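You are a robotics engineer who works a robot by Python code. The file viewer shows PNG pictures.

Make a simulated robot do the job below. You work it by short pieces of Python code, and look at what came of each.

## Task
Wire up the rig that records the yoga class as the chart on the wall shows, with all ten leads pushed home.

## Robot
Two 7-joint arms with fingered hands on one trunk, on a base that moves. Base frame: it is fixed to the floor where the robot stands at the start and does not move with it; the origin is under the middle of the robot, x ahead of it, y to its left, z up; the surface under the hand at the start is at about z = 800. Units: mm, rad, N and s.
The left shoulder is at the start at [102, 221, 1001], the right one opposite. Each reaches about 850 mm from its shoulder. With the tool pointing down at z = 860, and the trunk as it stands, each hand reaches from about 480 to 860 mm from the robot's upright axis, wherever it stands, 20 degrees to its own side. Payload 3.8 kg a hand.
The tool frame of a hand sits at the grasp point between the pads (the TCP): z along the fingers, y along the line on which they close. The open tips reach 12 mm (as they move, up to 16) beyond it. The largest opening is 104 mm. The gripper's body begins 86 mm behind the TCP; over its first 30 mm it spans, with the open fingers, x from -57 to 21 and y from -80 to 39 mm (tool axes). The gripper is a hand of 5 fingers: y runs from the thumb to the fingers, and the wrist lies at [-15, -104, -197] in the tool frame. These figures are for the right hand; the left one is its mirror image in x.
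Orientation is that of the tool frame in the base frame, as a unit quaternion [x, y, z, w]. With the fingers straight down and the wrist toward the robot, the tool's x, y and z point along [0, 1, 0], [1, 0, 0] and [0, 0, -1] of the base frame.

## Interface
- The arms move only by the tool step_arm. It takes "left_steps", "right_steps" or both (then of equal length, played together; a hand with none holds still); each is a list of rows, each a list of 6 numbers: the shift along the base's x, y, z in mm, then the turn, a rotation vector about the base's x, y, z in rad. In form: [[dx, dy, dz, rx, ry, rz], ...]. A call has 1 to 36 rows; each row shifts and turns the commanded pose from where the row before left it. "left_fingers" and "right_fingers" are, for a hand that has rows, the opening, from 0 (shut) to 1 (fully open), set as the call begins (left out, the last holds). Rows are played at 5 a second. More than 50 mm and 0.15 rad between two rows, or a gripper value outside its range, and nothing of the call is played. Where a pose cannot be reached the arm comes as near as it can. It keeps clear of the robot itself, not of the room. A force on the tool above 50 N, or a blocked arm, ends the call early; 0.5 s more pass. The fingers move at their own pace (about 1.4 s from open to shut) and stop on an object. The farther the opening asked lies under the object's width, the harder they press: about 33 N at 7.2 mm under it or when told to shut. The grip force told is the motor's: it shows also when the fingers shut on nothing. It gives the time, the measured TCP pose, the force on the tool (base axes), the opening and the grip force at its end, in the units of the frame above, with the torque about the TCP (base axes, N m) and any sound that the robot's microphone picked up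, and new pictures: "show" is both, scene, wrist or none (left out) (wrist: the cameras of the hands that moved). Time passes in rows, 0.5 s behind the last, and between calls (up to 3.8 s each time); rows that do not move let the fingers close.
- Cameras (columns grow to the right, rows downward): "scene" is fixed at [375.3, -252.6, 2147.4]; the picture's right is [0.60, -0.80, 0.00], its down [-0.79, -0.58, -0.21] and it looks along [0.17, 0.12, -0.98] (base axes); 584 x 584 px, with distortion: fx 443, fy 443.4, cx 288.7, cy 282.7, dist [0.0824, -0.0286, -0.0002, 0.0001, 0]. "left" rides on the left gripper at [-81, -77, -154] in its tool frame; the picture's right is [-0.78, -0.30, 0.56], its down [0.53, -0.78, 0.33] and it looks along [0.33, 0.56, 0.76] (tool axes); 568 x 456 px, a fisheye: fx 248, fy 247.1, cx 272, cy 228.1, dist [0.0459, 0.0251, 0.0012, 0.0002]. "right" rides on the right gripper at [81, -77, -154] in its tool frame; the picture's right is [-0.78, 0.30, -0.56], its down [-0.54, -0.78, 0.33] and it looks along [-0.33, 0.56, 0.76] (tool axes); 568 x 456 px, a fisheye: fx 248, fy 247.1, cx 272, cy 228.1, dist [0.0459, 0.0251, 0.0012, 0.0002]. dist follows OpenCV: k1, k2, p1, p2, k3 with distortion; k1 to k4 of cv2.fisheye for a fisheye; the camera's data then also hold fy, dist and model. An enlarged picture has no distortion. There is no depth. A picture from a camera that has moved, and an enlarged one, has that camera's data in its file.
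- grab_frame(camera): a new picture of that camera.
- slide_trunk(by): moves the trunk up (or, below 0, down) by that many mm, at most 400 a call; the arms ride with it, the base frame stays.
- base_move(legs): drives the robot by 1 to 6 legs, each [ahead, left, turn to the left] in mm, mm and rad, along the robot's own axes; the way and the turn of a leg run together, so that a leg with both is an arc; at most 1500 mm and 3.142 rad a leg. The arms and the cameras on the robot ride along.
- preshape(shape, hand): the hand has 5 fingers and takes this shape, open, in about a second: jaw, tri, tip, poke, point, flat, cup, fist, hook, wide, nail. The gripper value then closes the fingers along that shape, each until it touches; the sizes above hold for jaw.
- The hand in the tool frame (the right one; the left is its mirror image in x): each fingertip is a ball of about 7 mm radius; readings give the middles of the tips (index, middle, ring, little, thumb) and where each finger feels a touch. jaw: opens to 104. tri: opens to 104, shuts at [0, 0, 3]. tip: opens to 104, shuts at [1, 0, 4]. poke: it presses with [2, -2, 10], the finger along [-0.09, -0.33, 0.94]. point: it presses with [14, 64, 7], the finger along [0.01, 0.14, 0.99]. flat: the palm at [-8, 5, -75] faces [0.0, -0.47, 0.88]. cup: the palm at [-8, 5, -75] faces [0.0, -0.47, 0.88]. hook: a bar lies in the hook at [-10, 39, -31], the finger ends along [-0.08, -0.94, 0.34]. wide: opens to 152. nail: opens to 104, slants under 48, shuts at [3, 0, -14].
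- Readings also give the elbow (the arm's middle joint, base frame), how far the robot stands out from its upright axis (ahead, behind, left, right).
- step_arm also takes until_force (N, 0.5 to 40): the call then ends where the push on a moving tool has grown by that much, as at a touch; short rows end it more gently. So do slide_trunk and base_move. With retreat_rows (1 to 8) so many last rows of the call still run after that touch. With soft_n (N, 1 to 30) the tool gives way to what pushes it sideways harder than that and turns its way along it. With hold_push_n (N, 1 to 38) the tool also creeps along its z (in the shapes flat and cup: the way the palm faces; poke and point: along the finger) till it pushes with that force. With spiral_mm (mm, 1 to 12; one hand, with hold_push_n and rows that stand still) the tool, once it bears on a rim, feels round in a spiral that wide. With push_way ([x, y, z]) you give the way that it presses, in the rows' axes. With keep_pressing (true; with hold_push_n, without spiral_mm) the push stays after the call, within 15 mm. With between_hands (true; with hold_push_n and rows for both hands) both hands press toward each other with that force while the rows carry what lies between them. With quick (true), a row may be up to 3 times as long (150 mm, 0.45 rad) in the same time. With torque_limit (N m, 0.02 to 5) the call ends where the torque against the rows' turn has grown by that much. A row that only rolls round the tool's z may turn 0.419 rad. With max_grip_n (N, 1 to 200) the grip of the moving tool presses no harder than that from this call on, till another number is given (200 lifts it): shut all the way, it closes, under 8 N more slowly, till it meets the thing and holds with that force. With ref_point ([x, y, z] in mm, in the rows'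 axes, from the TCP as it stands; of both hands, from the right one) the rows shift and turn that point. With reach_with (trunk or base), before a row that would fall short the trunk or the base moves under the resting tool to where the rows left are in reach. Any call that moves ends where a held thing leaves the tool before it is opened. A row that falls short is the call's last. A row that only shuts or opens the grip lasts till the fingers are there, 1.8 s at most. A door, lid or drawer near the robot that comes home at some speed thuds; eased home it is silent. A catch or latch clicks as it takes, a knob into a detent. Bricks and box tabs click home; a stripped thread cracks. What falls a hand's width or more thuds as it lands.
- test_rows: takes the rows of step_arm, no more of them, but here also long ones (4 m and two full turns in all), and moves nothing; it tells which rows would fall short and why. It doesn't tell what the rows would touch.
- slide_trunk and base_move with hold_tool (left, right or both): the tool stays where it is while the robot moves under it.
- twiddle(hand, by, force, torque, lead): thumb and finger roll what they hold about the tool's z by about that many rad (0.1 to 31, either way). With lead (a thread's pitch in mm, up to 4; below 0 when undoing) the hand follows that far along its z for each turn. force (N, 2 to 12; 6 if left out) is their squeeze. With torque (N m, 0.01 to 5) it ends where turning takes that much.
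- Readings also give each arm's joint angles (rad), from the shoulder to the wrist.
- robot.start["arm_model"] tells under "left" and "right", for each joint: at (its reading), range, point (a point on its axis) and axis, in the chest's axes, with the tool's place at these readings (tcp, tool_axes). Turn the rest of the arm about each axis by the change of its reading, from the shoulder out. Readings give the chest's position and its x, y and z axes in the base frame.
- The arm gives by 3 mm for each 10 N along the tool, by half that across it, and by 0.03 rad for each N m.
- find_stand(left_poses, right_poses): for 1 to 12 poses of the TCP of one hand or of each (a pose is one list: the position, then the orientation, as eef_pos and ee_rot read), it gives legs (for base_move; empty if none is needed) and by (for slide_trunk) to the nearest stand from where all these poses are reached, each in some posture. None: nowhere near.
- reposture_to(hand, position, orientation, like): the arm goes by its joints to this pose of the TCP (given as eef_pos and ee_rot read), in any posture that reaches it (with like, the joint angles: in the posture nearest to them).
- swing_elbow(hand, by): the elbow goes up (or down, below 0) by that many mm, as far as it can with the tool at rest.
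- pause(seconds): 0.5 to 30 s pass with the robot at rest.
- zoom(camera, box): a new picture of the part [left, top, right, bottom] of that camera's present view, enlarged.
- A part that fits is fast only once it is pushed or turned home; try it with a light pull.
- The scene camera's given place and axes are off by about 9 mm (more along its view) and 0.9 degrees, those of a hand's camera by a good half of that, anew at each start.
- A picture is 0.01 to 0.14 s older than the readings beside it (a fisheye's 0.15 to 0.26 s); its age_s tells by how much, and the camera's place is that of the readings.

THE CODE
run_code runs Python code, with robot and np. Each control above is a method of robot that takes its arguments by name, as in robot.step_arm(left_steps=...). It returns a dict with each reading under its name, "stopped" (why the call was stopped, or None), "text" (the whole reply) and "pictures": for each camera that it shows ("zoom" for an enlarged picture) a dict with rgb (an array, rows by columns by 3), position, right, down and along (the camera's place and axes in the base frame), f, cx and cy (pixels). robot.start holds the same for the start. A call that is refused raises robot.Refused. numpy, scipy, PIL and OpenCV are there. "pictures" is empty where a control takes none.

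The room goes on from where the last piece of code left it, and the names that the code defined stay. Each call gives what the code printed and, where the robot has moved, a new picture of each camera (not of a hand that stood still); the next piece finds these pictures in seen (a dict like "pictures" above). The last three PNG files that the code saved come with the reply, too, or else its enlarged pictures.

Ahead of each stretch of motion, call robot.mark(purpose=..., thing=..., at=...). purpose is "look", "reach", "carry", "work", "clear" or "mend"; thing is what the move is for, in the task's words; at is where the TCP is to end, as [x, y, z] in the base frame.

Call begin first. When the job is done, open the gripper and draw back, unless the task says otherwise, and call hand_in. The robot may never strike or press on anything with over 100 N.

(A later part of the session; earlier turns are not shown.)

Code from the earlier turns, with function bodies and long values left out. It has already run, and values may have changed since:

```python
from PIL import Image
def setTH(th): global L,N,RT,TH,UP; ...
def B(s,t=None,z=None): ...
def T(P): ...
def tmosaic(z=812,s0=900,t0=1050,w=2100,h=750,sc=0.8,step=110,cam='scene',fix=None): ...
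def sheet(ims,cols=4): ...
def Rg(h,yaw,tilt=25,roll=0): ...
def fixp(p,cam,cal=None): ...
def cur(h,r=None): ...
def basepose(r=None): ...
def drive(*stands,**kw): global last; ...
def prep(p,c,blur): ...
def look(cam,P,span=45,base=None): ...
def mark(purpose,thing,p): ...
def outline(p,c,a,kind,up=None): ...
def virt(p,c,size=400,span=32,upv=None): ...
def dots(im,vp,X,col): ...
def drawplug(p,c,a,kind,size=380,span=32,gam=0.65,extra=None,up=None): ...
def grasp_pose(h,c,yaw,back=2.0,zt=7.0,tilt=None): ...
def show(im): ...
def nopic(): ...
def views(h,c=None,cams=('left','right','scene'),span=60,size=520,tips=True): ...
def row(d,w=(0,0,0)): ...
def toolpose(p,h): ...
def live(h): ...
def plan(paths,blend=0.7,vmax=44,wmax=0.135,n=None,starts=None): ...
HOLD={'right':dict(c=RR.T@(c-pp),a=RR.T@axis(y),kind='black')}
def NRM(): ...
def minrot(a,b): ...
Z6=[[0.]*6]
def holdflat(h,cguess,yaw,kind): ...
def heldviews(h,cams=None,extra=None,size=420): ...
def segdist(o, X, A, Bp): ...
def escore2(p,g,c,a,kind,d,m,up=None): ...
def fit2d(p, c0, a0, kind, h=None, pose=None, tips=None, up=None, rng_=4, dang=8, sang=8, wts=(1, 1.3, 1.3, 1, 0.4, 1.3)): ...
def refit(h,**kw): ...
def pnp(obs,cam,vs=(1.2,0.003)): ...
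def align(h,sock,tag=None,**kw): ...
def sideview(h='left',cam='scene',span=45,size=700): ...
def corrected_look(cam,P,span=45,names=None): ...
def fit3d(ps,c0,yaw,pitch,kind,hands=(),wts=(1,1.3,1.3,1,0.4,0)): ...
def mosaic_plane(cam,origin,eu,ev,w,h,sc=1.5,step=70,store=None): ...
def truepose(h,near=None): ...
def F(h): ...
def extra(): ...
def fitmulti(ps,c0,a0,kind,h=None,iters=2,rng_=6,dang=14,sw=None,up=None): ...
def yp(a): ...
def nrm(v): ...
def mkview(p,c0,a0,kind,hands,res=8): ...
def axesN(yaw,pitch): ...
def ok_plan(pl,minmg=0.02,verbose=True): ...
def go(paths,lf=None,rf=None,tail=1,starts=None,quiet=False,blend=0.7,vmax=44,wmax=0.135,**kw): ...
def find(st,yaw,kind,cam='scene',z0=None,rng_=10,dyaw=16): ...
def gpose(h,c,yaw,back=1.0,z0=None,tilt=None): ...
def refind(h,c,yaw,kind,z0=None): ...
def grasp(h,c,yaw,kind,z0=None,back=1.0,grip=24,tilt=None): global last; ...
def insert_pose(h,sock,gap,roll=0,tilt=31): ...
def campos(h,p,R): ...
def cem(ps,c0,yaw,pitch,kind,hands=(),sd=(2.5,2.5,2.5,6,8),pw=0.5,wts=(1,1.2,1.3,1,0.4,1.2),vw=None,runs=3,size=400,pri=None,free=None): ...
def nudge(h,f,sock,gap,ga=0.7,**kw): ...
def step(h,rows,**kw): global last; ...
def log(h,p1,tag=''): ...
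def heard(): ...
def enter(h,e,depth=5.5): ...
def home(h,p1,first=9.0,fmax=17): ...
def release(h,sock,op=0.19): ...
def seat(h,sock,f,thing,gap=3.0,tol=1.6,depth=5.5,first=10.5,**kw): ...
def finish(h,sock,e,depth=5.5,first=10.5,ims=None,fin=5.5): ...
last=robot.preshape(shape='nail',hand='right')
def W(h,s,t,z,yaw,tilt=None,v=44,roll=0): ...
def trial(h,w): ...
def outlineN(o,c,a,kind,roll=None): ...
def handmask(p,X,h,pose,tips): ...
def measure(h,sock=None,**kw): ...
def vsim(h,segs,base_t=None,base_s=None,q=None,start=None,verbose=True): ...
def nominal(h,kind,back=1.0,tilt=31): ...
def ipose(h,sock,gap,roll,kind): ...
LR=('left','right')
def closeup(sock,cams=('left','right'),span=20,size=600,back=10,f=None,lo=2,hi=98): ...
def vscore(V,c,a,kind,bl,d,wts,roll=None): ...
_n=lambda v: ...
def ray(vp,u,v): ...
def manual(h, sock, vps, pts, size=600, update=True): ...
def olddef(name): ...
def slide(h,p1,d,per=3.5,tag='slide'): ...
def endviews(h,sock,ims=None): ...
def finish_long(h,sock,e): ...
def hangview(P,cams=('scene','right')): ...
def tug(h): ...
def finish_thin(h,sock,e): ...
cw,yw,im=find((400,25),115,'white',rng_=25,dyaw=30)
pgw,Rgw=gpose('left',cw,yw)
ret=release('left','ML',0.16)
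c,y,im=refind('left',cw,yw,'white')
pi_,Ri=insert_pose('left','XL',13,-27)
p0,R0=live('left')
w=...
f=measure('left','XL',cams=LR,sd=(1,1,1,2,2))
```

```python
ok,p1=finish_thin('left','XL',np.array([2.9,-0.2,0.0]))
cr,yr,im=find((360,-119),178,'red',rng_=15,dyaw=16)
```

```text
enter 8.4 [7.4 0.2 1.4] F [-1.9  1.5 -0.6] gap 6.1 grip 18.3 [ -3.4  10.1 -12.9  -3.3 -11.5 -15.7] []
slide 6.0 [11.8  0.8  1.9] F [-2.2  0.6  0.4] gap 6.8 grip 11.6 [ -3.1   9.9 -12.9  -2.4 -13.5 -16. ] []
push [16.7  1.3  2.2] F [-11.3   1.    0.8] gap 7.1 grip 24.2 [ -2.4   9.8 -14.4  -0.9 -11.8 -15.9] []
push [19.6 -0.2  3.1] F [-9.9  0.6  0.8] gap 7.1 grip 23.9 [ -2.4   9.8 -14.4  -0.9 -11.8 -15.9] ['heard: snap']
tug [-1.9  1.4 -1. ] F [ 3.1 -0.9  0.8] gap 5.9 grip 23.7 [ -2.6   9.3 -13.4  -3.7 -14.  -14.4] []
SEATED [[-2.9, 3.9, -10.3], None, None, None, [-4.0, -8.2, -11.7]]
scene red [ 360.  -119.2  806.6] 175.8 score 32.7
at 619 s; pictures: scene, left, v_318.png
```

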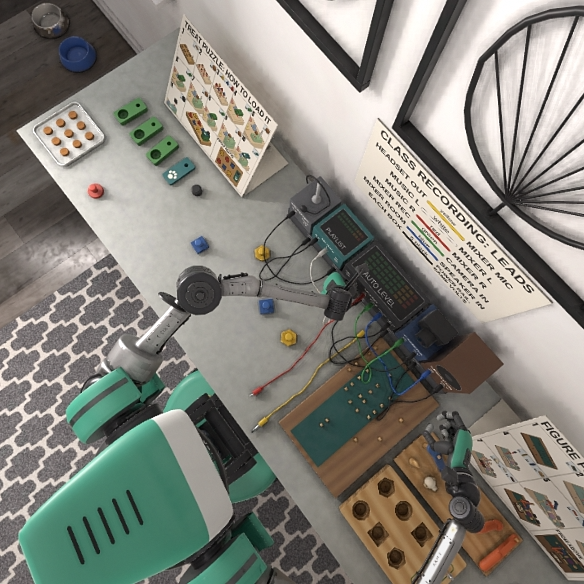

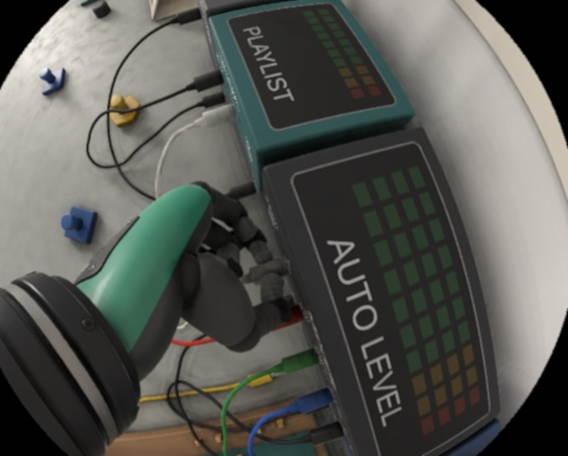

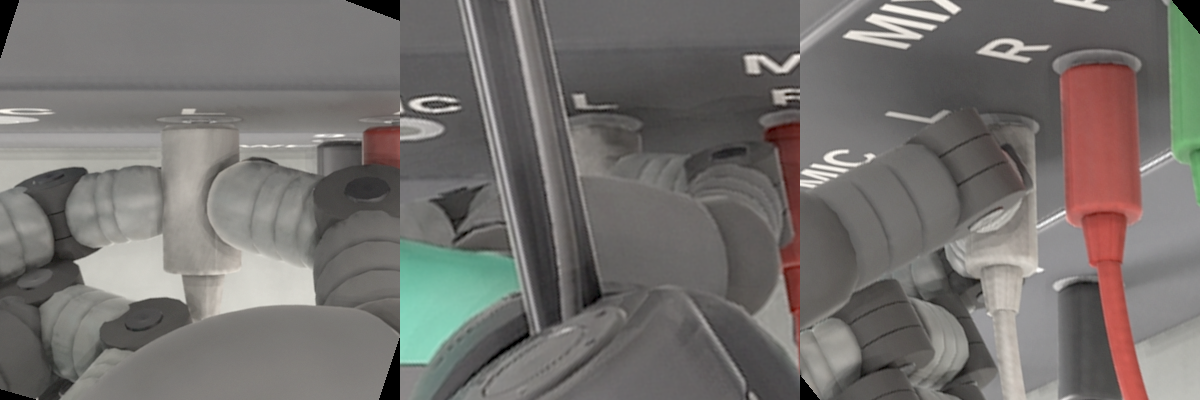

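```python
cy_,yy,im=find((321,-196),181,'yellow',rng_=10,dyaw=10); show(im)
pgy,Rgy=gpose('left',cy_,yy)
wa=[W('left',470,-120,940,60),W('left',370,-180,905,140),(pgy+UP*18,Rgy,25),(pgy,Rgy)]
wb=[(pgy+UP*18,Rgy,9),(pgy+UP*35-N*155,Rgy,24)]
wc=[W('left',225,-190,990,125,45,40,roll=-10),W('left',330,-170,1150,35,66,roll=-10),W('left',410,-155,1262,-30,88),W('left',425,-15,1262,-30,88,22),W('left',425,-15,1205,-30,88,12),W('left',500,-10,1150,-25,72,26),W('left',575,-12,1055,-15,50,30,roll=-8)]
(s0,t0),_=basepose()
for bs,bt in((-140,-260),(-130,-200)):
    d=B(bs-s0,bt-t0,0); print('==',bs,bt)
    st=(B(640,-60,985)+d,Rg('left',0,31))
    vsim('left',[('pick',wa),('pull',wb),('hang',wc)],bt,bs,start=st)
    trial('left',[W('left',640,-60,985,0)]+[(w[0]-d,)+w[1:] for w in wa+wb+wc])
```

```text
scene yellow [ 321.4 -196.9  806.6] 182.8 score 45.1
== -140 -260
pick     27 left sim err 556.6 margin,row,joint (0.0, 7, 6) q [ 1.27 -0.4  -1.67  0.03 -0.97  2.01  0.81] elbow [ 149. -181.  998.]
          sh-wrist 460..622
pull     12 left sim err 1477.3 margin,row,joint (0.0, 0, 2) q [-1.15 -0.4  -2.29  0.03 -1.9   0.45 -3.  ] elbow [-335. -176. 1075.]
          sh-wrist 621..621
hang     50 left sim err 1570.3 margin,row,joint (0.0, 0, 2) q [ 2.63 -0.4  -1.85  0.03 -1.81  1.76 -3.  ] elbow [  92. -180. 1312.]
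          sh-wrist 522..622
left sim err 139.5 margin,row,joint (0.0, 11, 6) q [ 1.8   0.8  -1.47  1.58 -2.41  1.38 -0.67] elbow [ 353.  262. 1133.]
    86 left hand would fall short: row 5, 6, 7, 8, 9, 10, 11 (row 5: joint 3, 6 at its end (1 is at the shoulder); short by 15.0 mm and 0
== -130 -200
pick     27 left sim err 110.4 margin,row,joint (0.0, 7, 6) q [ 1.5   0.47 -1.69  1.28 -0.86  1.17  2.34] elbow [ 195.  127. 1049.]
          sh-wrist 460..621
pull     12 left sim err 0.0 margin,row,joint (0.28, 12, 7) q [ 1.53  0.79 -1.74  2.02 -1.08  0.91  2.73] elbow [ 150.  208. 1066.]
          sh-wrist 380..533
hang     50 left sim err 60.3 margin,row,joint (0.0, 10, 6) q [ 1.9   0.69 -1.59  1.6  -2.37  1.44 -0.53] elbow [ 172.  184. 1155.]
          sh-wrist 285..555
left sim err 135.8 margin,row,joint (0.0, 10, 6) q [ 1.9   0.69 -1.59  1.6  -2.37  1.44 -0.53] elbow [ 371.  235. 1154.]
    86 left hand would fall short: row 5, 6, 7, 8, 9, 10, 11, 12, 17, 18, 19, 20, 21, 22, 23, 24, 25, 26, 27, 28 (row 5: joint 2, 3, 6 at
at 619 s; pictures: scene, v_319.png
```

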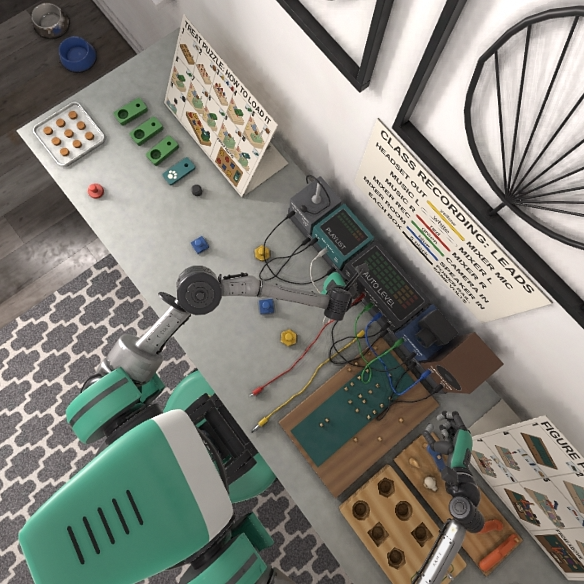

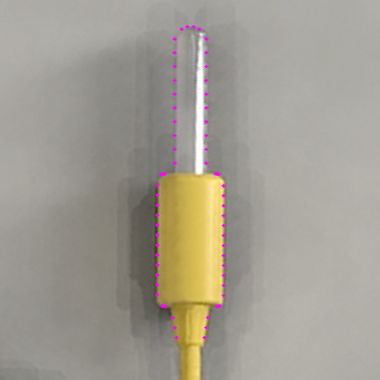

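```python
p0,R0=live('left'); u=-R0[:,2]-NRM()*(-R0[:,2]@NRM()); u/=np.linalg.norm(u)
ret=[(p0+u*20-N*3,R0,12),(p0+u*42-N*30,R0,25)]
w0=[W('left',630,-20,975,15,31,roll=-14),W('left',520,35,950,90,31,roll=-8),W('left',490,40,925,165)]
wa=[(pgy+UP*55,Rgy,40),(pgy+UP*18,Rgy,20),(pgy,Rgy)]
wb=[(pgy+UP*18,Rgy,9),(pgy+UP*35-N*150,Rgy,24)]
wc=[W('left',230,-190,950,125,36,40,roll=-10),W('left',320,-180,1070,45,50,roll=-12),W('left',400,-165,1200,-15,78),W('left',410,-160,1262,-30,88,25),W('left',425,-15,1262,-30,88,22),W('left',425,-15,1205,-30,88,12),W('left',500,-10,1150,-25,72,26),W('left',575,-12,1055,-15,50,30,roll=-8)]
for bs,bt in((-110,-390),(-90,-380)):
    d=B(bs-s0,bt-t0,0); print('==',bs,bt)
    q,st=vsim('left',[('turn',ret+w0)])
    vsim('left',[('pick',wa),('pull',wb),('hang',wc)],bt,bs,q=q,start=(st[0]+d,st[1]))
    trial('left',ret+w0+[(w[0]-d,)+w[1:] for w in wa+wb+wc])
```

```text
== -110 -390
turn     28 left sim err 0.0 margin,row,joint (0.05, 18, 6) q [ 1.79  0.86 -1.73  1.47 -0.74  1.67  2.09] elbow [ 343.  273. 1123.]
          sh-wrist 450..543
pick     8 left sim err 0.0 margin,row,joint (0.34, 1, 6) q [ 1.44  0.91 -1.6   1.42 -0.88  1.38  2.11] elbow [ 142.   43. 1056.]
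          sh-wrist 496..510
pull     12 left sim err 0.0 margin,row,joint (0.41, 12, 4) q [ 1.21  1.36 -1.4   2.1  -1.    1.25  2.31] elbow [  29.  110. 1078.]
          sh-wrist 360..510
hang     51 left sim err 2.1 margin,row,joint (0.0, 11, 6) q [ 1.57  1.1  -1.18  1.65 -2.4   1.27 -0.92] elbow [ 106.   79. 1103.]
          sh-wrist 258..465
left sim err 2.1 margin,row,joint (0.0, 49, 6) q [ 1.57  1.1  -1.18  1.65 -2.4   1.27 -0.92] elbow [ 286.  320. 1103.]
    89 every row is in reach | left fingertips at the last pose, as now bent (base frame): [[783.0, 41.0, 1064.0], [742.0, 55.0, 1085.0], [
== -90 -380
turn     28 left sim err 0.0 margin,row,joint (0.05, 18, 6) q [ 1.79  0.86 -1.73  1.47 -0.74  1.67  2.09] elbow [ 343.  273. 1123.]
          sh-wrist 450..543
pick     8 left sim err 0.0 margin,row,joint (0.34, 0, 6) q [ 1.42  0.96 -1.6   1.52 -0.9   1.34  2.16] elbow [ 152.   62. 1056.]
          sh-wrist 478..500
pull     12 left sim err 0.0 margin,row,joint (0.33, 12, 4) q [ 1.17  1.4  -1.39  2.18 -1.03  1.21  2.34] elbow [  40.  122. 1080.]
          sh-wrist 340..490
hang     51 left sim err 19.7 margin,row,joint (0.0, 12, 6) q [ 1.55  1.15 -1.16  1.75 -2.4   1.31 -0.88] elbow [ 115.   95. 1103.]
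          sh-wrist 250..443
left sim err 19.0 margin,row,joint (0.0, 50, 6) q [ 1.55  1.15 -1.16  1.75 -2.4   1.31 -0.88] elbow [ 274.  327. 1103.]
    89 left hand would fall short: row 22, 23, 24, 25, 26 (row 22: joint 4 at its end (1 is at the shoulder); short by 26.0 mm and 0.192
at 619 s; pictures: scene
```

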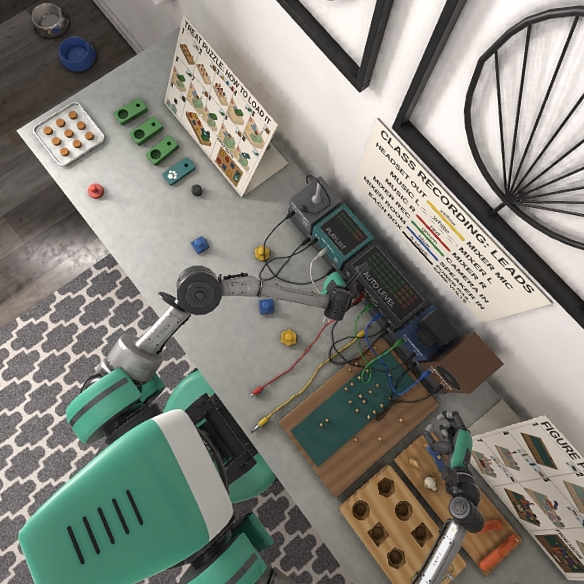

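```python
mark('clear','white lead at MIXER L',ret[-1][0])
ret=release('left','XL',0.17)
mark('reach','yellow lead, near plug',pgy)
go({'left':ret+w0},tail=0)
drive((-125,-390))
go({'left':wa[:2]},lf=0.23,tail=2)
c,y,im=refind('left',cy_,yy,'yellow'); show(im)
```

```text
released [0.1 0.1 0.3] 17.6 []
left sim err 0.0 margin,row,joint (0.05, 19, 6) q [ 1.79  0.85 -1.73  1.47 -0.74  1.67  2.09] elbow [ 343.  273. 1123.]
left T [489.6  39.9 924. ] yaw 164.8 pitch 0.0 F [-0.4 -0.2  0.5] gap 18.1 grip 0.0 q [ 2.04  0.78 -2.12  1.46 -0.54  1.56  1.94]
  t 626.0 stopped: None | left joints allow a turn about the tool's z of: [0.873, -1.047]
base [-121.4 -393.6] -0.03
left T [ 294.5 -202.2  924.1] yaw 164.7 pitch 0.1 F [0.4 0.7 0.5] gap 18.1 grip 0.1 q [ 2.04  0.78 -2.12  1.46 -0.54  1.56  1.94]
right T [ 474.9 -688.9  967.7] yaw 91.9 pitch 10.9 F [-0.4 -0.   0.8] gap 16.3 grip 0.0 q [ 1.87  1.26 -1.8   1.5  -0.87  0.72 -3.02]
  t 628.9 stopped: None | 
left sim err 0.0 margin,row,joint (0.4, 1, 6) q [ 1.51  0.87 -1.67  1.35 -0.83  1.41  2.1 ] elbow [ 138.   35. 1071.]
left T [ 318.1 -195.7  818.6] yaw -177.5 pitch 0.1 F [ 0.6 -1.   0.1] gap 23.7 grip 0.2 q [ 1.82  0.8  -2.15  1.34 -0.53  1.29  1.94]
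  t 630.8 stopped: None | left_mean force: [-0.06, -0.2, -0.22] | right_mean force: [0.61, -0.19, -0.06] | left joints allow a turn about the tool's z of: [1.047, -0.873]
left sees [ 323.1 -194.2  806.6] (-177.4, -0.5) moved [ 1.7  2.7 -0. ] [45.0, 43.3] roll -15
at 631 s; pictures: scene, right, left, v_320.png
```

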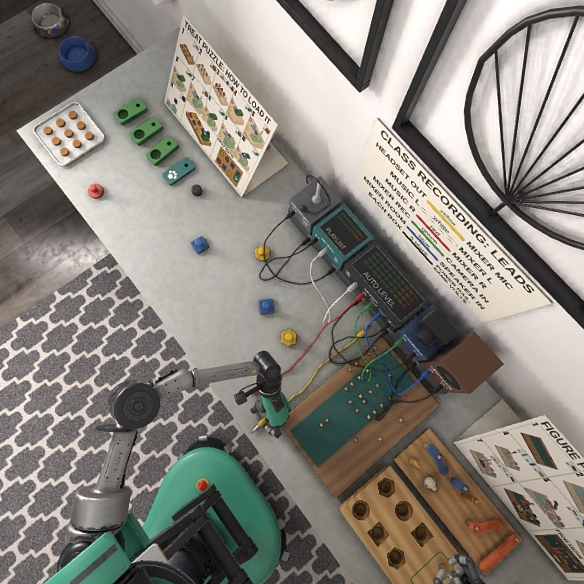

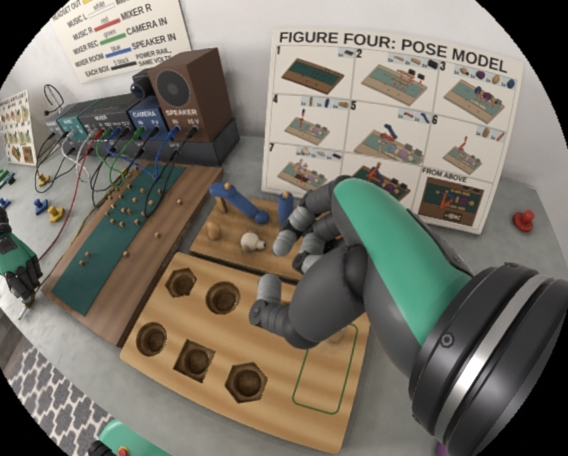

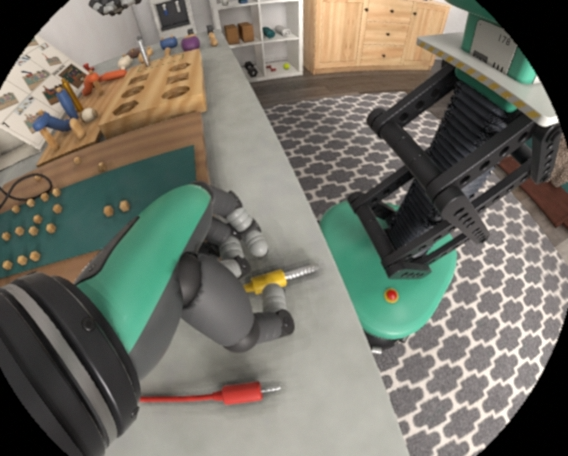

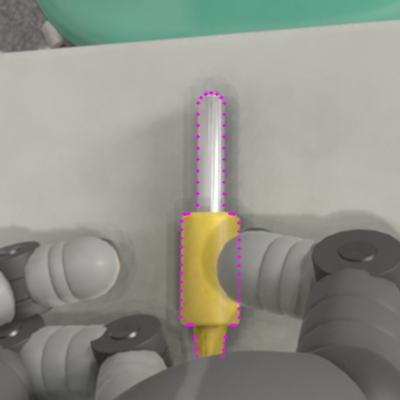

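```python
pp,RR=cur('left'); print([T(pp+RR@np.array(v)).round() for v in last['left_fingertips']])
ims=[]
for cam in('right','scene'):
    P=B(350,-215,830); p=look(cam,P,span=70)
    if p is None: continue
    im,vp=virt(p,P,640,70,upv=UP if cam=='right' else N); im=(255*(im/255.)**0.65).astype('uint8')
    dots(im,vp,[B(356,-224,818),B(356,-244,818),B(376,-224,818),B(396,-224,818)],(255,0,0)); ims.append(im)
show(sheet(ims,2))
```

```text
[array([ 324., -215.,  832.]), array([ 349., -190.,  854.]), array([ 367., -186.,  853.]), array([ 380., -185.,  854.]), array([ 322., -176.,  834.])]
at 631 s; pictures: v_321.png
```

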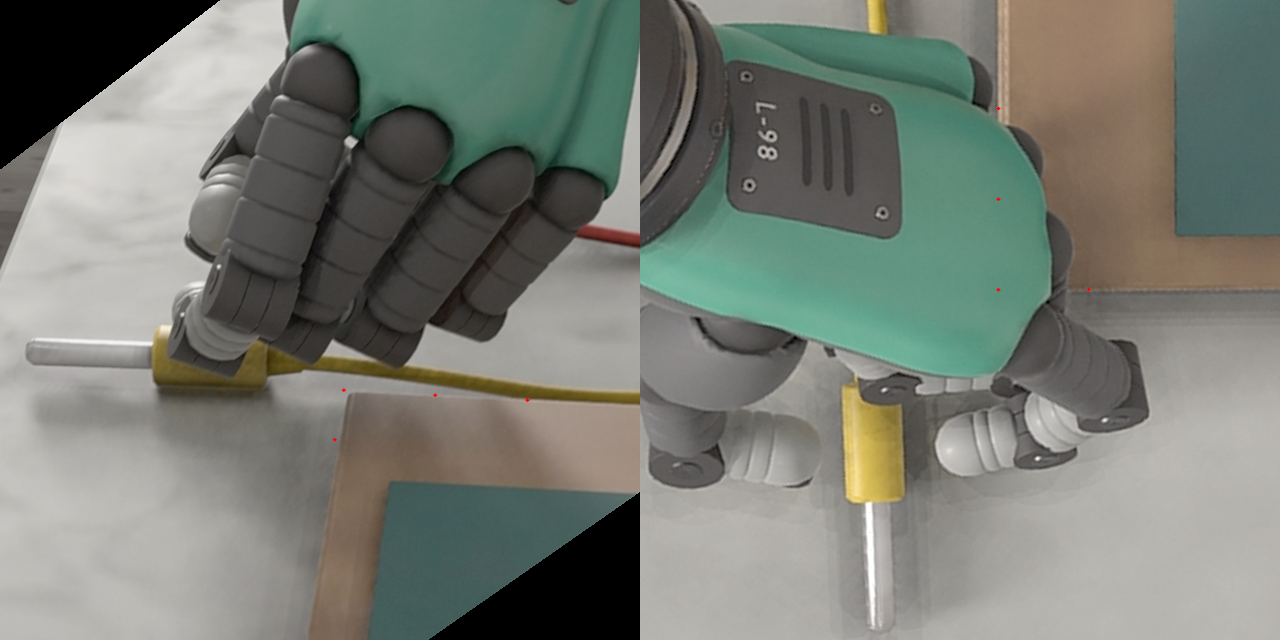

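```python
step('left',[row(B(0,3,-3))],left_fingers=0.275)
grasp('left',c+B(0,5.0,0),y+6,'yellow')
views('left',cams=('left','right','scene'),span=55,size=440)
```

```text
touch [-1.7  0.3  0.2] [0.1 0.3 1.6] [None, [12.4, 8.4, -22.9], None, None, None] []
shut [-1.9  0.8 -0.5] [ 0.7 -0.2  3. ] gap 11.4 grip 24.0 [ -2.8  14.5 -14.4  -3.1  -8.  -15.9] [[-3.0, 9.6, -12.4], None, None, None, [-3.9, -2.9, -11.8]] []
at 637 s; pictures: scene, left, v_322.png
```

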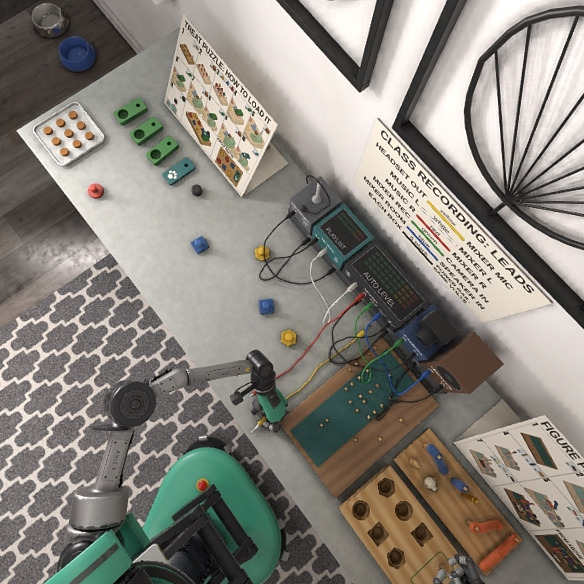

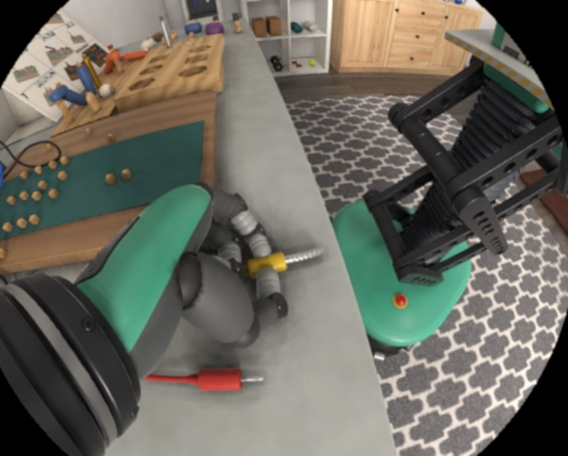

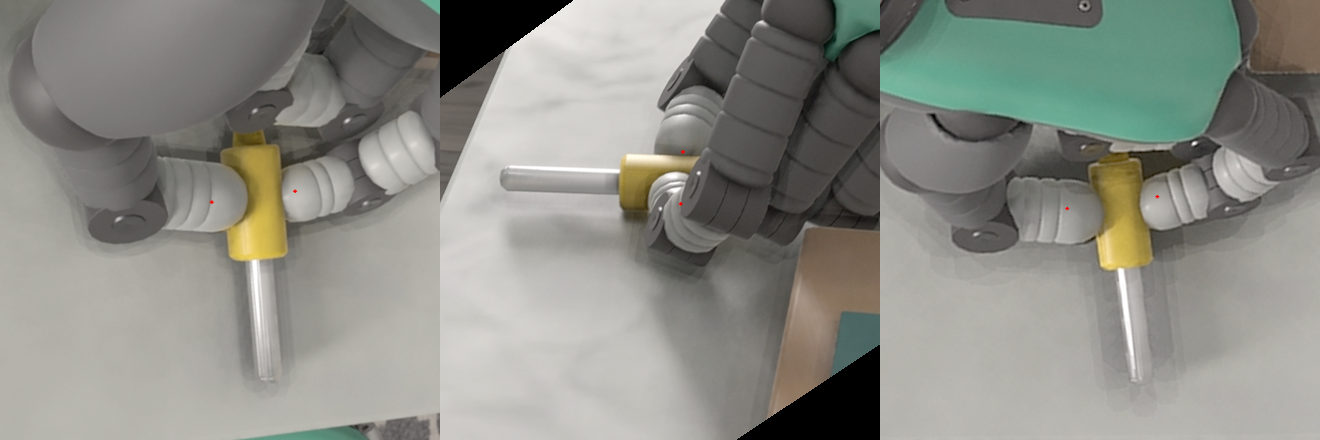

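```python
p0,R0=live('left')
pi_,Ri=ipose('left','MIC',13,-27,'yellow')
mark('carry','yellow lead to MIXER MIC',pi_)
go({'left':[(p0+UP*16-N*4,R0,8),(p0+UP*32-N*152,R0,18)]},tail=2)
m=tmosaic(806,780,50,400,520,2.0,fix=lambda p:fixp(p,'scene'))
pp=cur('left')[0]; p=look('left',pp,55); im=(255*(virt(p,pp,480,55,upv=-N)[0]/255.)**0.7).astype('uint8')
show(sheet([m,im],2))
```

```text
left sim err 0.0 margin,row,joint (0.44, 14, 4) q [ 1.19  1.39 -1.4   2.07 -0.98  1.2   2.32] elbow [   7.  112. 1082.]
left T [ 164.5 -190.5  824.7] yaw -171.6 pitch 0.0 F [ 0.1 -0.2 -0.1] gap 10.9 grip 24.2 q [ 1.89  1.35 -2.16  2.06 -0.86  1.09  2.23]
  t 640.3 stopped: None | left_mean force: [-0.05, 0.09, -0.48] | left_touch: [[-2.9, 9.0, -12.3], -, -, -, [-3.1, -3.1, -12.4]] | right_mean force: [0.12, 0.01, 0.29] | left joints allow a turn about the tool's z of: [5.411, -0.524]
at 640 s; pictures: scene, left, v_323.png
```

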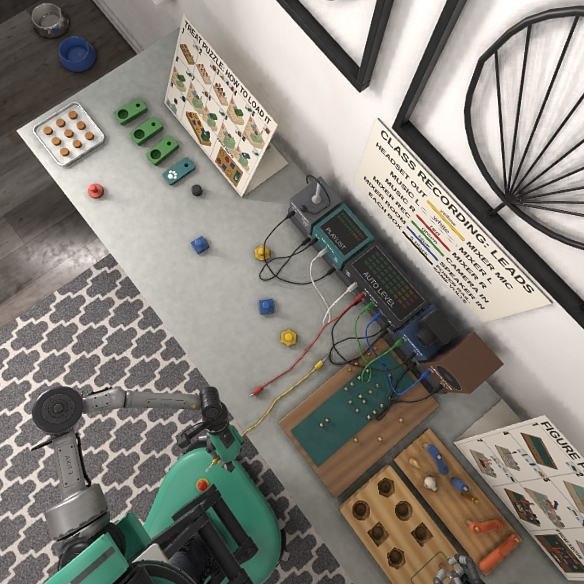

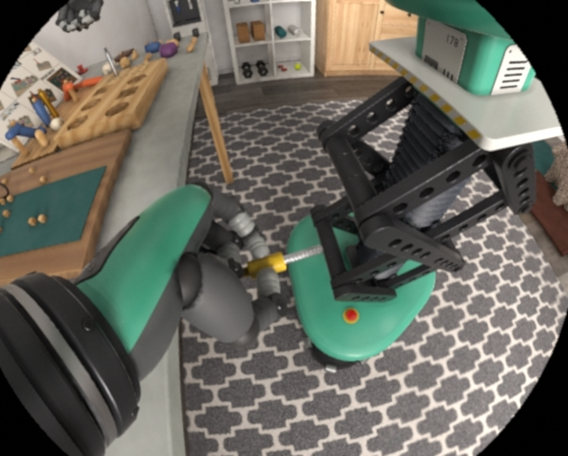

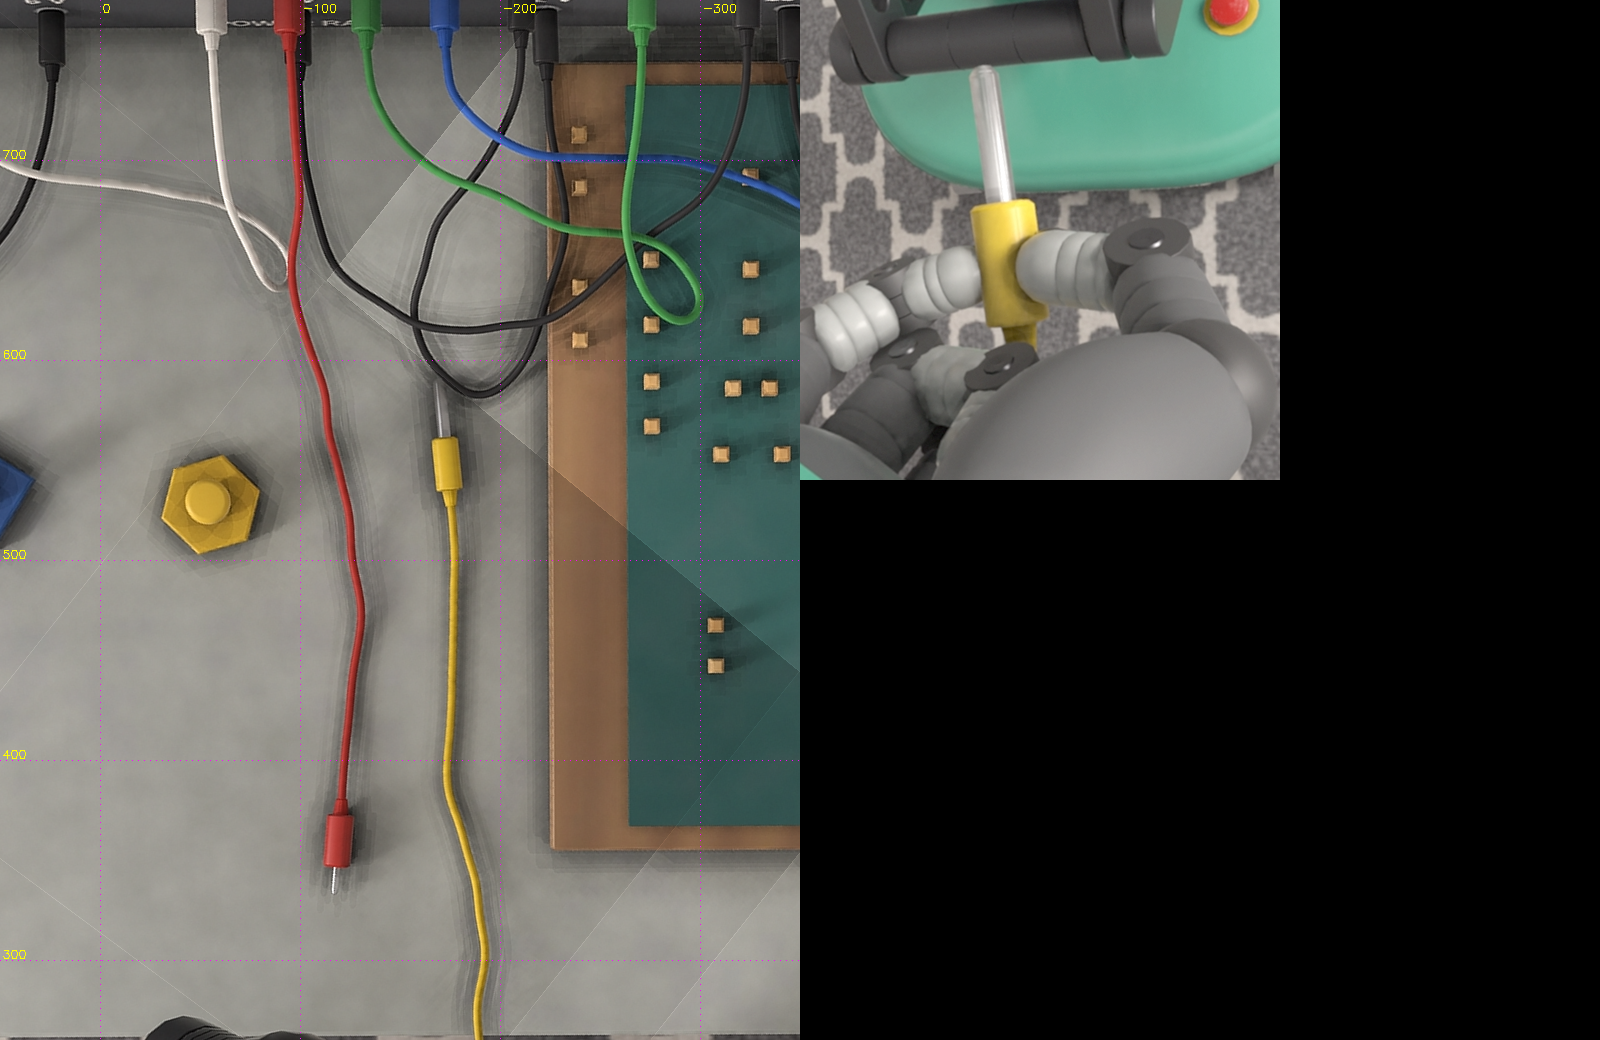

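```python
wc=[W('left',230,-190,955,128,36,40,roll=-10),W('left',330,-180,1075,45,50,roll=-12),W('left',420,-172,1195,-15,78),W('left',430,-168,1262,-30,88,22),W('left',432,-18,1262,-30,88,18)]
go({'left':wc},tail=2,blend=0.9)
hangview(B(398,2,870))
```

```text
left sim err 3.1 margin,row,joint (0.0, 12, 6) q [ 1.52  1.69 -0.93  2.17 -2.44  0.74 -0.55] elbow [ -71.  123. 1139.]
left T [ 432.1  -16.1 1261.4] yaw -29.9 pitch 57.1 F [ 0.1 -0.2 -1.1] gap 10.8 grip 24.1 q [ 2.57  1.67 -1.94  2.17 -2.44  0.79 -0.66]
  t 649.8 stopped: None | left_mean force: [0.45, -0.18, -0.57] | left_touch: [[-2.0, 8.9, -12.4], -, -, -, [-3.2, -3.0, -11.5]] | right_mean force: [0.15, 0.03, 0.21] | left joints allow a turn about the tool's z of: [0.349, -5.061]
at 650 s; pictures: scene, left, v_324.png
```

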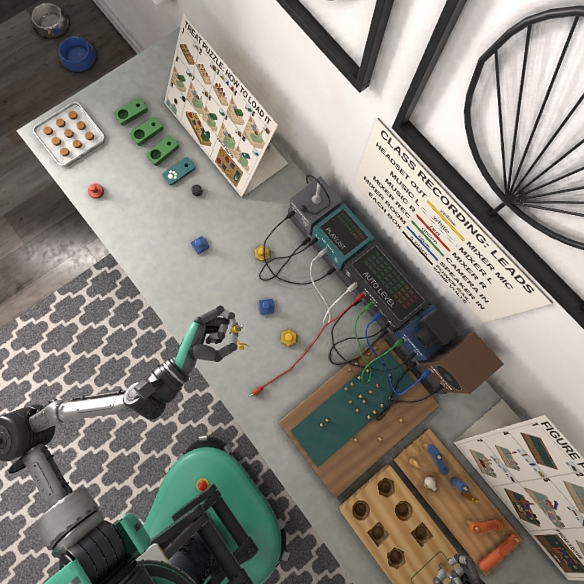

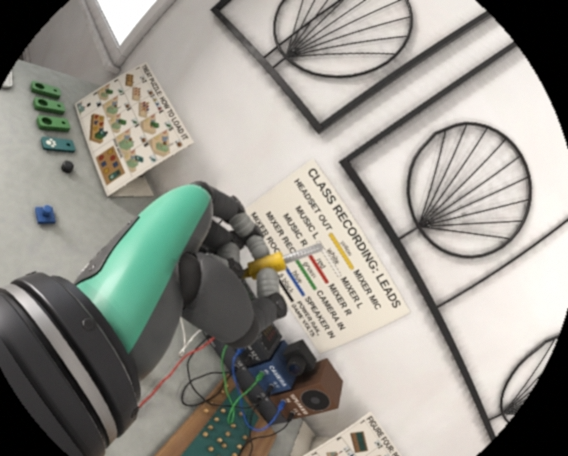

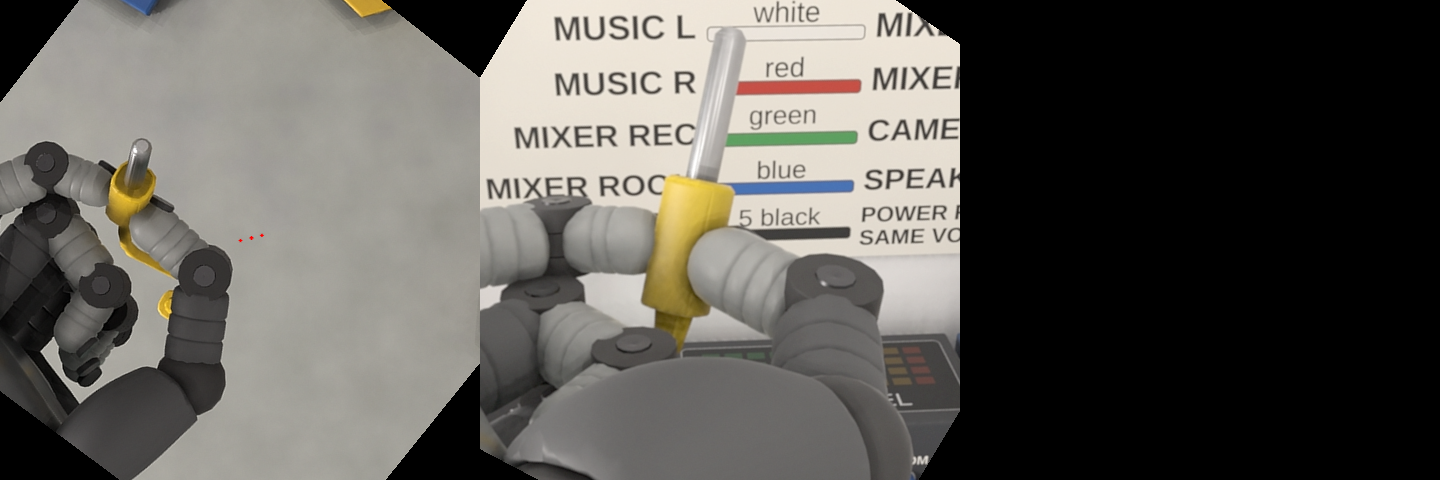

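```python
go({'left':[W('left',432,-12,1232,-30,88,14),W('left',434,-10,1203,-30,88,8),W('left',505,-5,1148,-25,72,24),W('left',578,-5,1058,-15,50,28,roll=-8)]},tail=0)
drive((72,-125),hold_tool='left')
HOLD['left']['c']=HOLD['left']['c']+np.array([0,4.5,1.0])
pi_,Ri=insert_pose('left','MIC',13,-27)
go({'left':[(pi_-N*45+UP*40,Ri,36),(pi_-UP*1,Ri,14)]},tail=2)
f=measure('left','MIC',cams=LR,sd=(1.3,1.5,1.6,3,6))
show(sheet(f['ims'],2))
```

```text
left sim err 0.0 margin,row,joint (0.19, 7, 5) q [ 1.62  1.06 -1.23  1.56 -2.38  1.23 -0.95] elbow [ 102.   72. 1109.]
left T [ 576.1   -5.5 1057.5] yaw -12.0 pitch 18.6 F [ 1.1  0.2 -1.4] gap 10.3 grip 24.3 q [ 2.3   1.01 -2.15  1.55 -2.12  0.98 -0.73]
  t 658.0 stopped: None | left_touch: [[-2.2, 9.4, -12.0], -, -, -, [-2.4, -3.1, -12.0]] | left joints allow a turn about the tool's z of: [0.873, -1.571]
base [  65.4 -123.6] 0.37
left T [ 574.7   -3.2 1058. ] yaw -11.9 pitch 18.5 F [ 0.8 -0.1 -0.1] gap 10.7 grip 24.0 q [ 2.37  0.69 -1.96  2.27 -2.04  1.65  0.05]
right T [ 666.3 -416.2  970.3] yaw 92.0 pitch 10.9 F [-0.3 -0.5  0.3] gap 16.3 grip 0.1 q [ 1.88  1.26 -1.8   1.5  -0.87  0.73 -3.01]
  t 665.5 stopped: None | left_touch: [[-2.1, 8.5, -12.1], -, -, -, [-2.3, -3.4, -12.2]]
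left sim err 0.0 margin,row,joint (0.24, 0, 4) q [ 1.83  0.44 -1.8   1.44 -1.94  1.38 -0.23] elbow [ 399.  199. 1138.]
left T [714.  -33.9 895.1] yaw -0.9 pitch -1.9 F [-0.8 -0.1 -1.4] gap 10.7 grip 24.0 q [ 1.92  0.41 -1.94  1.43 -1.83  1.29 -0.21]
  t 668.4 stopped: None | left_mean force: [0.15, 0.21, -0.47] | left_touch: [[-1.8, 9.4, -11.6], -, -, -, [-2.0, -2.6, -12.0]] | right_mean force: [0.09, -0.28, 0.03] | left joints allow a turn about the tool's z of: [1.222, -6.283]
left rings [3, 3] scores [66.5, 66.6, 66.6] change [-0.6 -0.4  2.1] yaw,pitch (3.3, 5.2) was (0.2, -0.0) in hand [ -3.4   1.7 -12. ] [-0.92  0.01  0.39]
   socket - tip (s,t,z) [12.95 -1.24 -6.42]
at 669 s; pictures: scene, right, left, v_328.png
```

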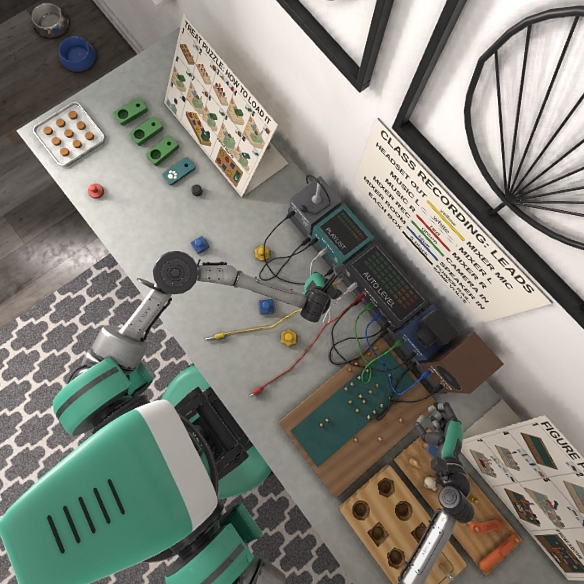

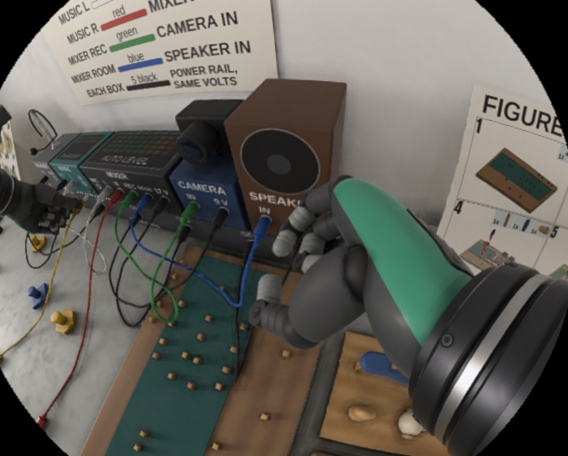

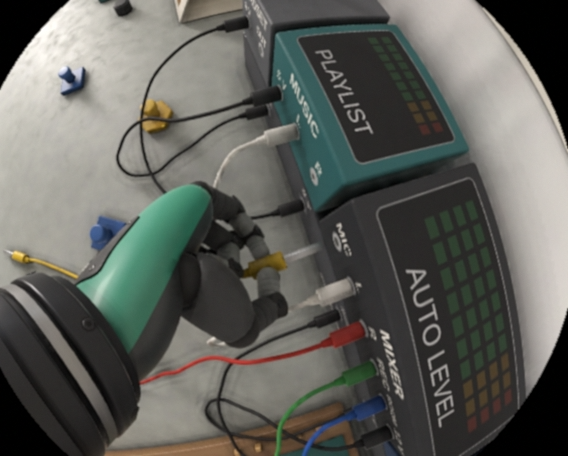

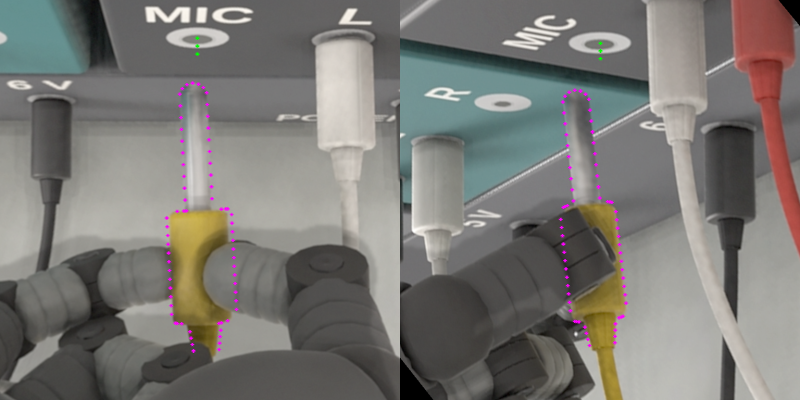

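```python
mark('work','yellow lead into MIXER MIC',f['tp']+N*(f['e'][0]+30))
nudge('left',f,'MIC',3.3,0.85)
f=measure('left','MIC',cams=LR,sd=(1,1,1,2,2))
vps=closeup('MIC',cams=('left','right'),back=14,span=24,size=600); print(last['left_touch'])
```

```text
left T [723.  -33.1 891.7] yaw -3.3 pitch -6.0 F [0.3 0.3 0. ] gap 10.7 grip 23.9 q [ 1.9   0.38 -1.92  1.32 -1.76  1.3  -0.36]
  t 669.9 stopped: None | left_mean force: [0.29, 0.49, -0.19] | left_touch: [[-2.3, 9.7, -11.9], -, -, -, [-2.0, -2.7, -11.9]] | right_mean force: [-0.06, -0.18, -0.39] | left joints allow a turn about the tool's z of: [1.396, -6.283]
left rings [1, 3] scores [66.3, 66.4, 66.5] change [ 0.1 -0.3 -2. ] yaw,pitch (0.7, 0.9) was (0.7, 1.0) in hand [ -2.5   2.7 -10.5] [-0.92  0.01  0.39]
   socket - tip (s,t,z) [ 3.87  0.95 -0.67]
[[-2.3, 9.7, -11.9], None, None, None, [-2.0, -2.7, -11.9]]
at 670 s; pictures: scene, left, v_334.png
```

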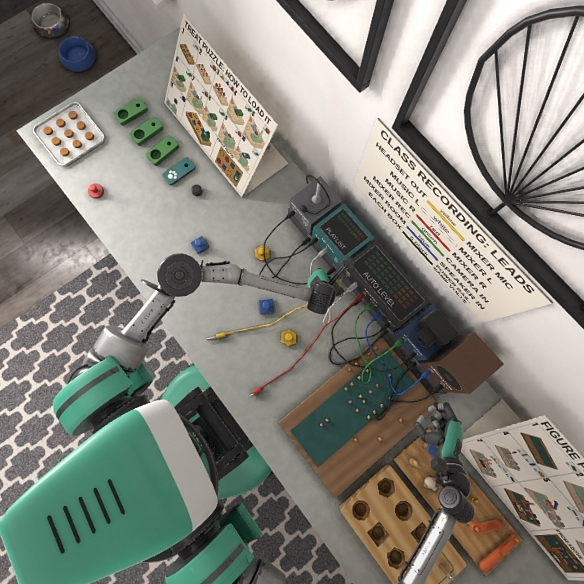

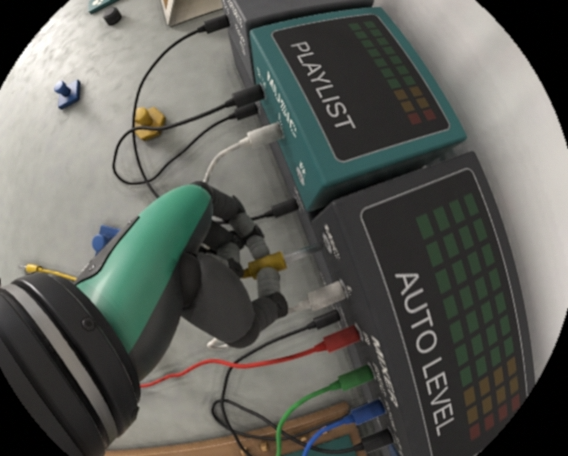

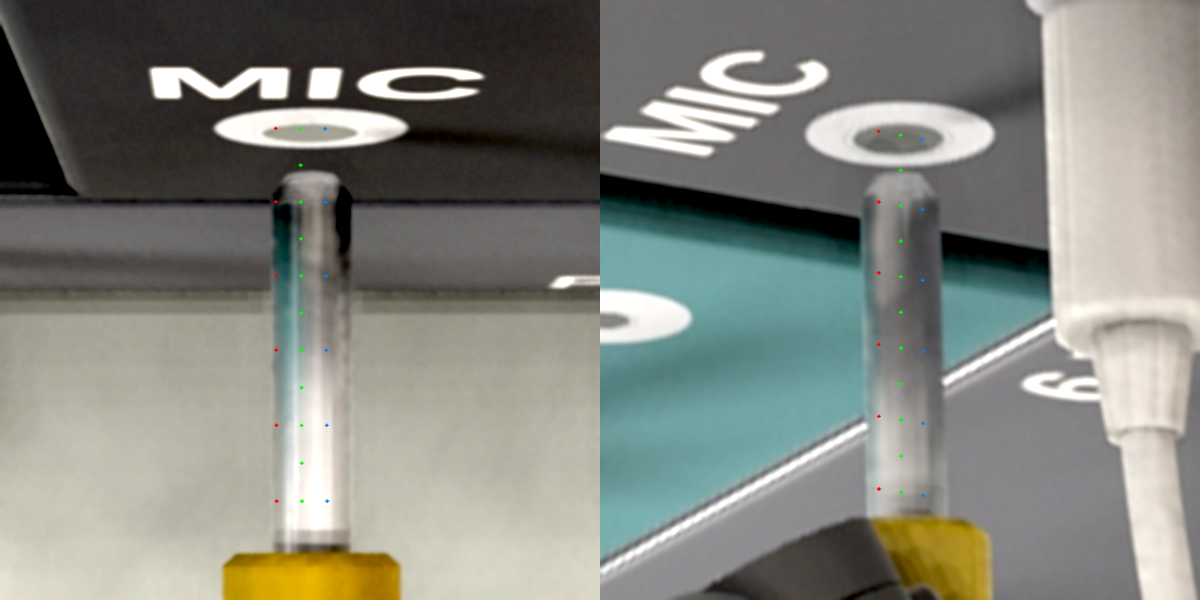

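```python
ok,p1=finish_long('left','MIC',np.array([3.5,-0.1,0.0]))
cy_,yy,im=find((390,72),150,'yellow',rng_=25,dyaw=25); Image.fromarray(im).save('m4.png')
```

```text
enter 10.5 [ 8.7 -1.1  1.7] F [ 0.3 -0.2  0.2] gap 9.7 grip 23.9 [ -2.8  14.5 -14.4  -3.7  -7.5 -15.6] []
slide 20.0 [25.6 -0.5  0.1] F [-13.6   0.3   0.6] gap 11.0 grip 24.1 [ -2.8  14.5 -14.4  -1.9  -8.5 -17.1] []
NOT SEATED
scene yellow [393.3  67.6 806.6] 161.2 score 42.3
at 673 s; pictures: scene, left, v_335.png, m4.png
```

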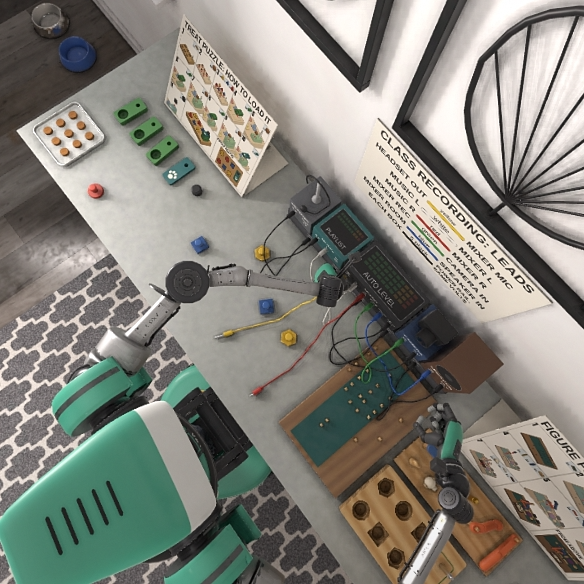

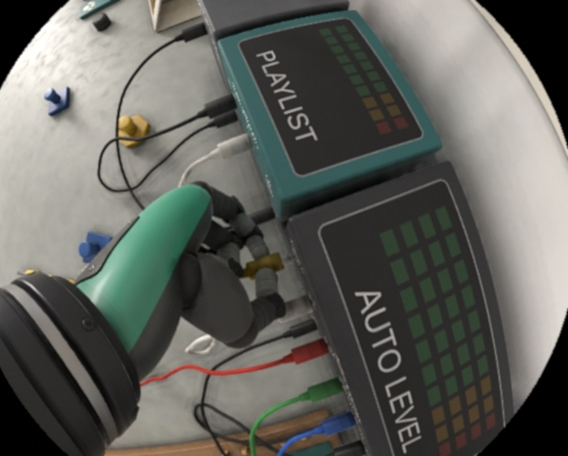

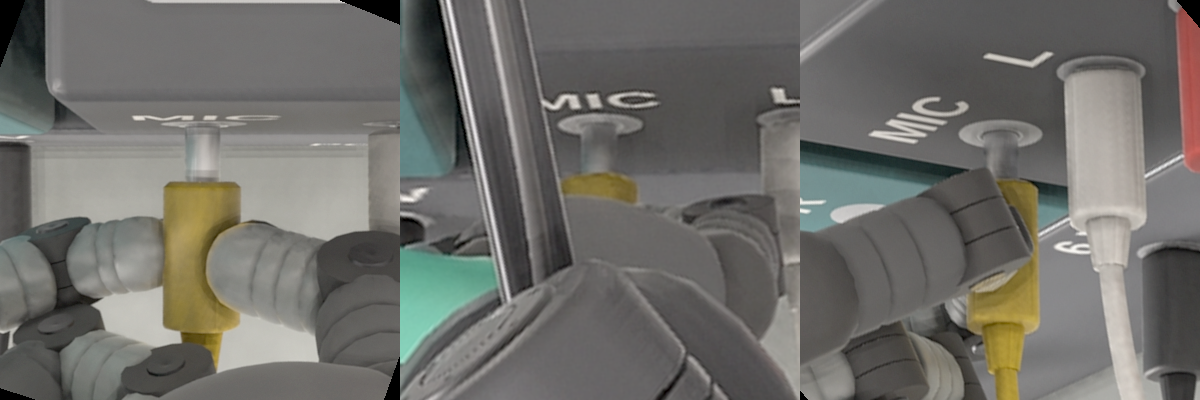

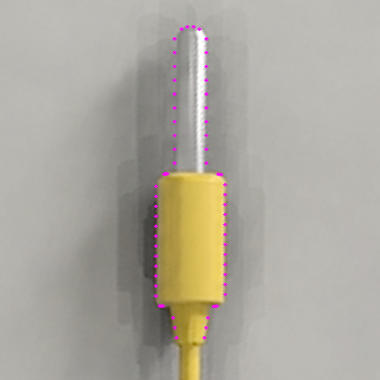

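```python
ok=home('left',p1,4.5,fmax=19)
if ok: tug('left')
endviews('left','MIC'); print(ok,last['left_touch'])
```

```text
push [30.5  0.1  1. ] F [-9.9  0.3  0.8] gap 11.0 grip 23.8 [ -2.8  14.5 -14.4  -1.9  -8.5 -17.1] []
push [32.4 -0.6  0.5] F [-10.2   0.2   0.7] gap 11.0 grip 24.1 [ -2.8  14.5 -14.4  -1.9  -8.5 -17.1] ['heard: snap']
tug [-2.1  0.5  0.4] F [ 4.6 -0.3  0.4] gap 10.0 grip 24.0 [ -2.8  14.5 -14.4  -3.9  -8.5 -16.7] []
True [[-3.2, 8.8, -11.8], None, None, None, [-1.5, -2.8, -12.0]]
at 676 s; pictures: scene, left, v_336.png
```

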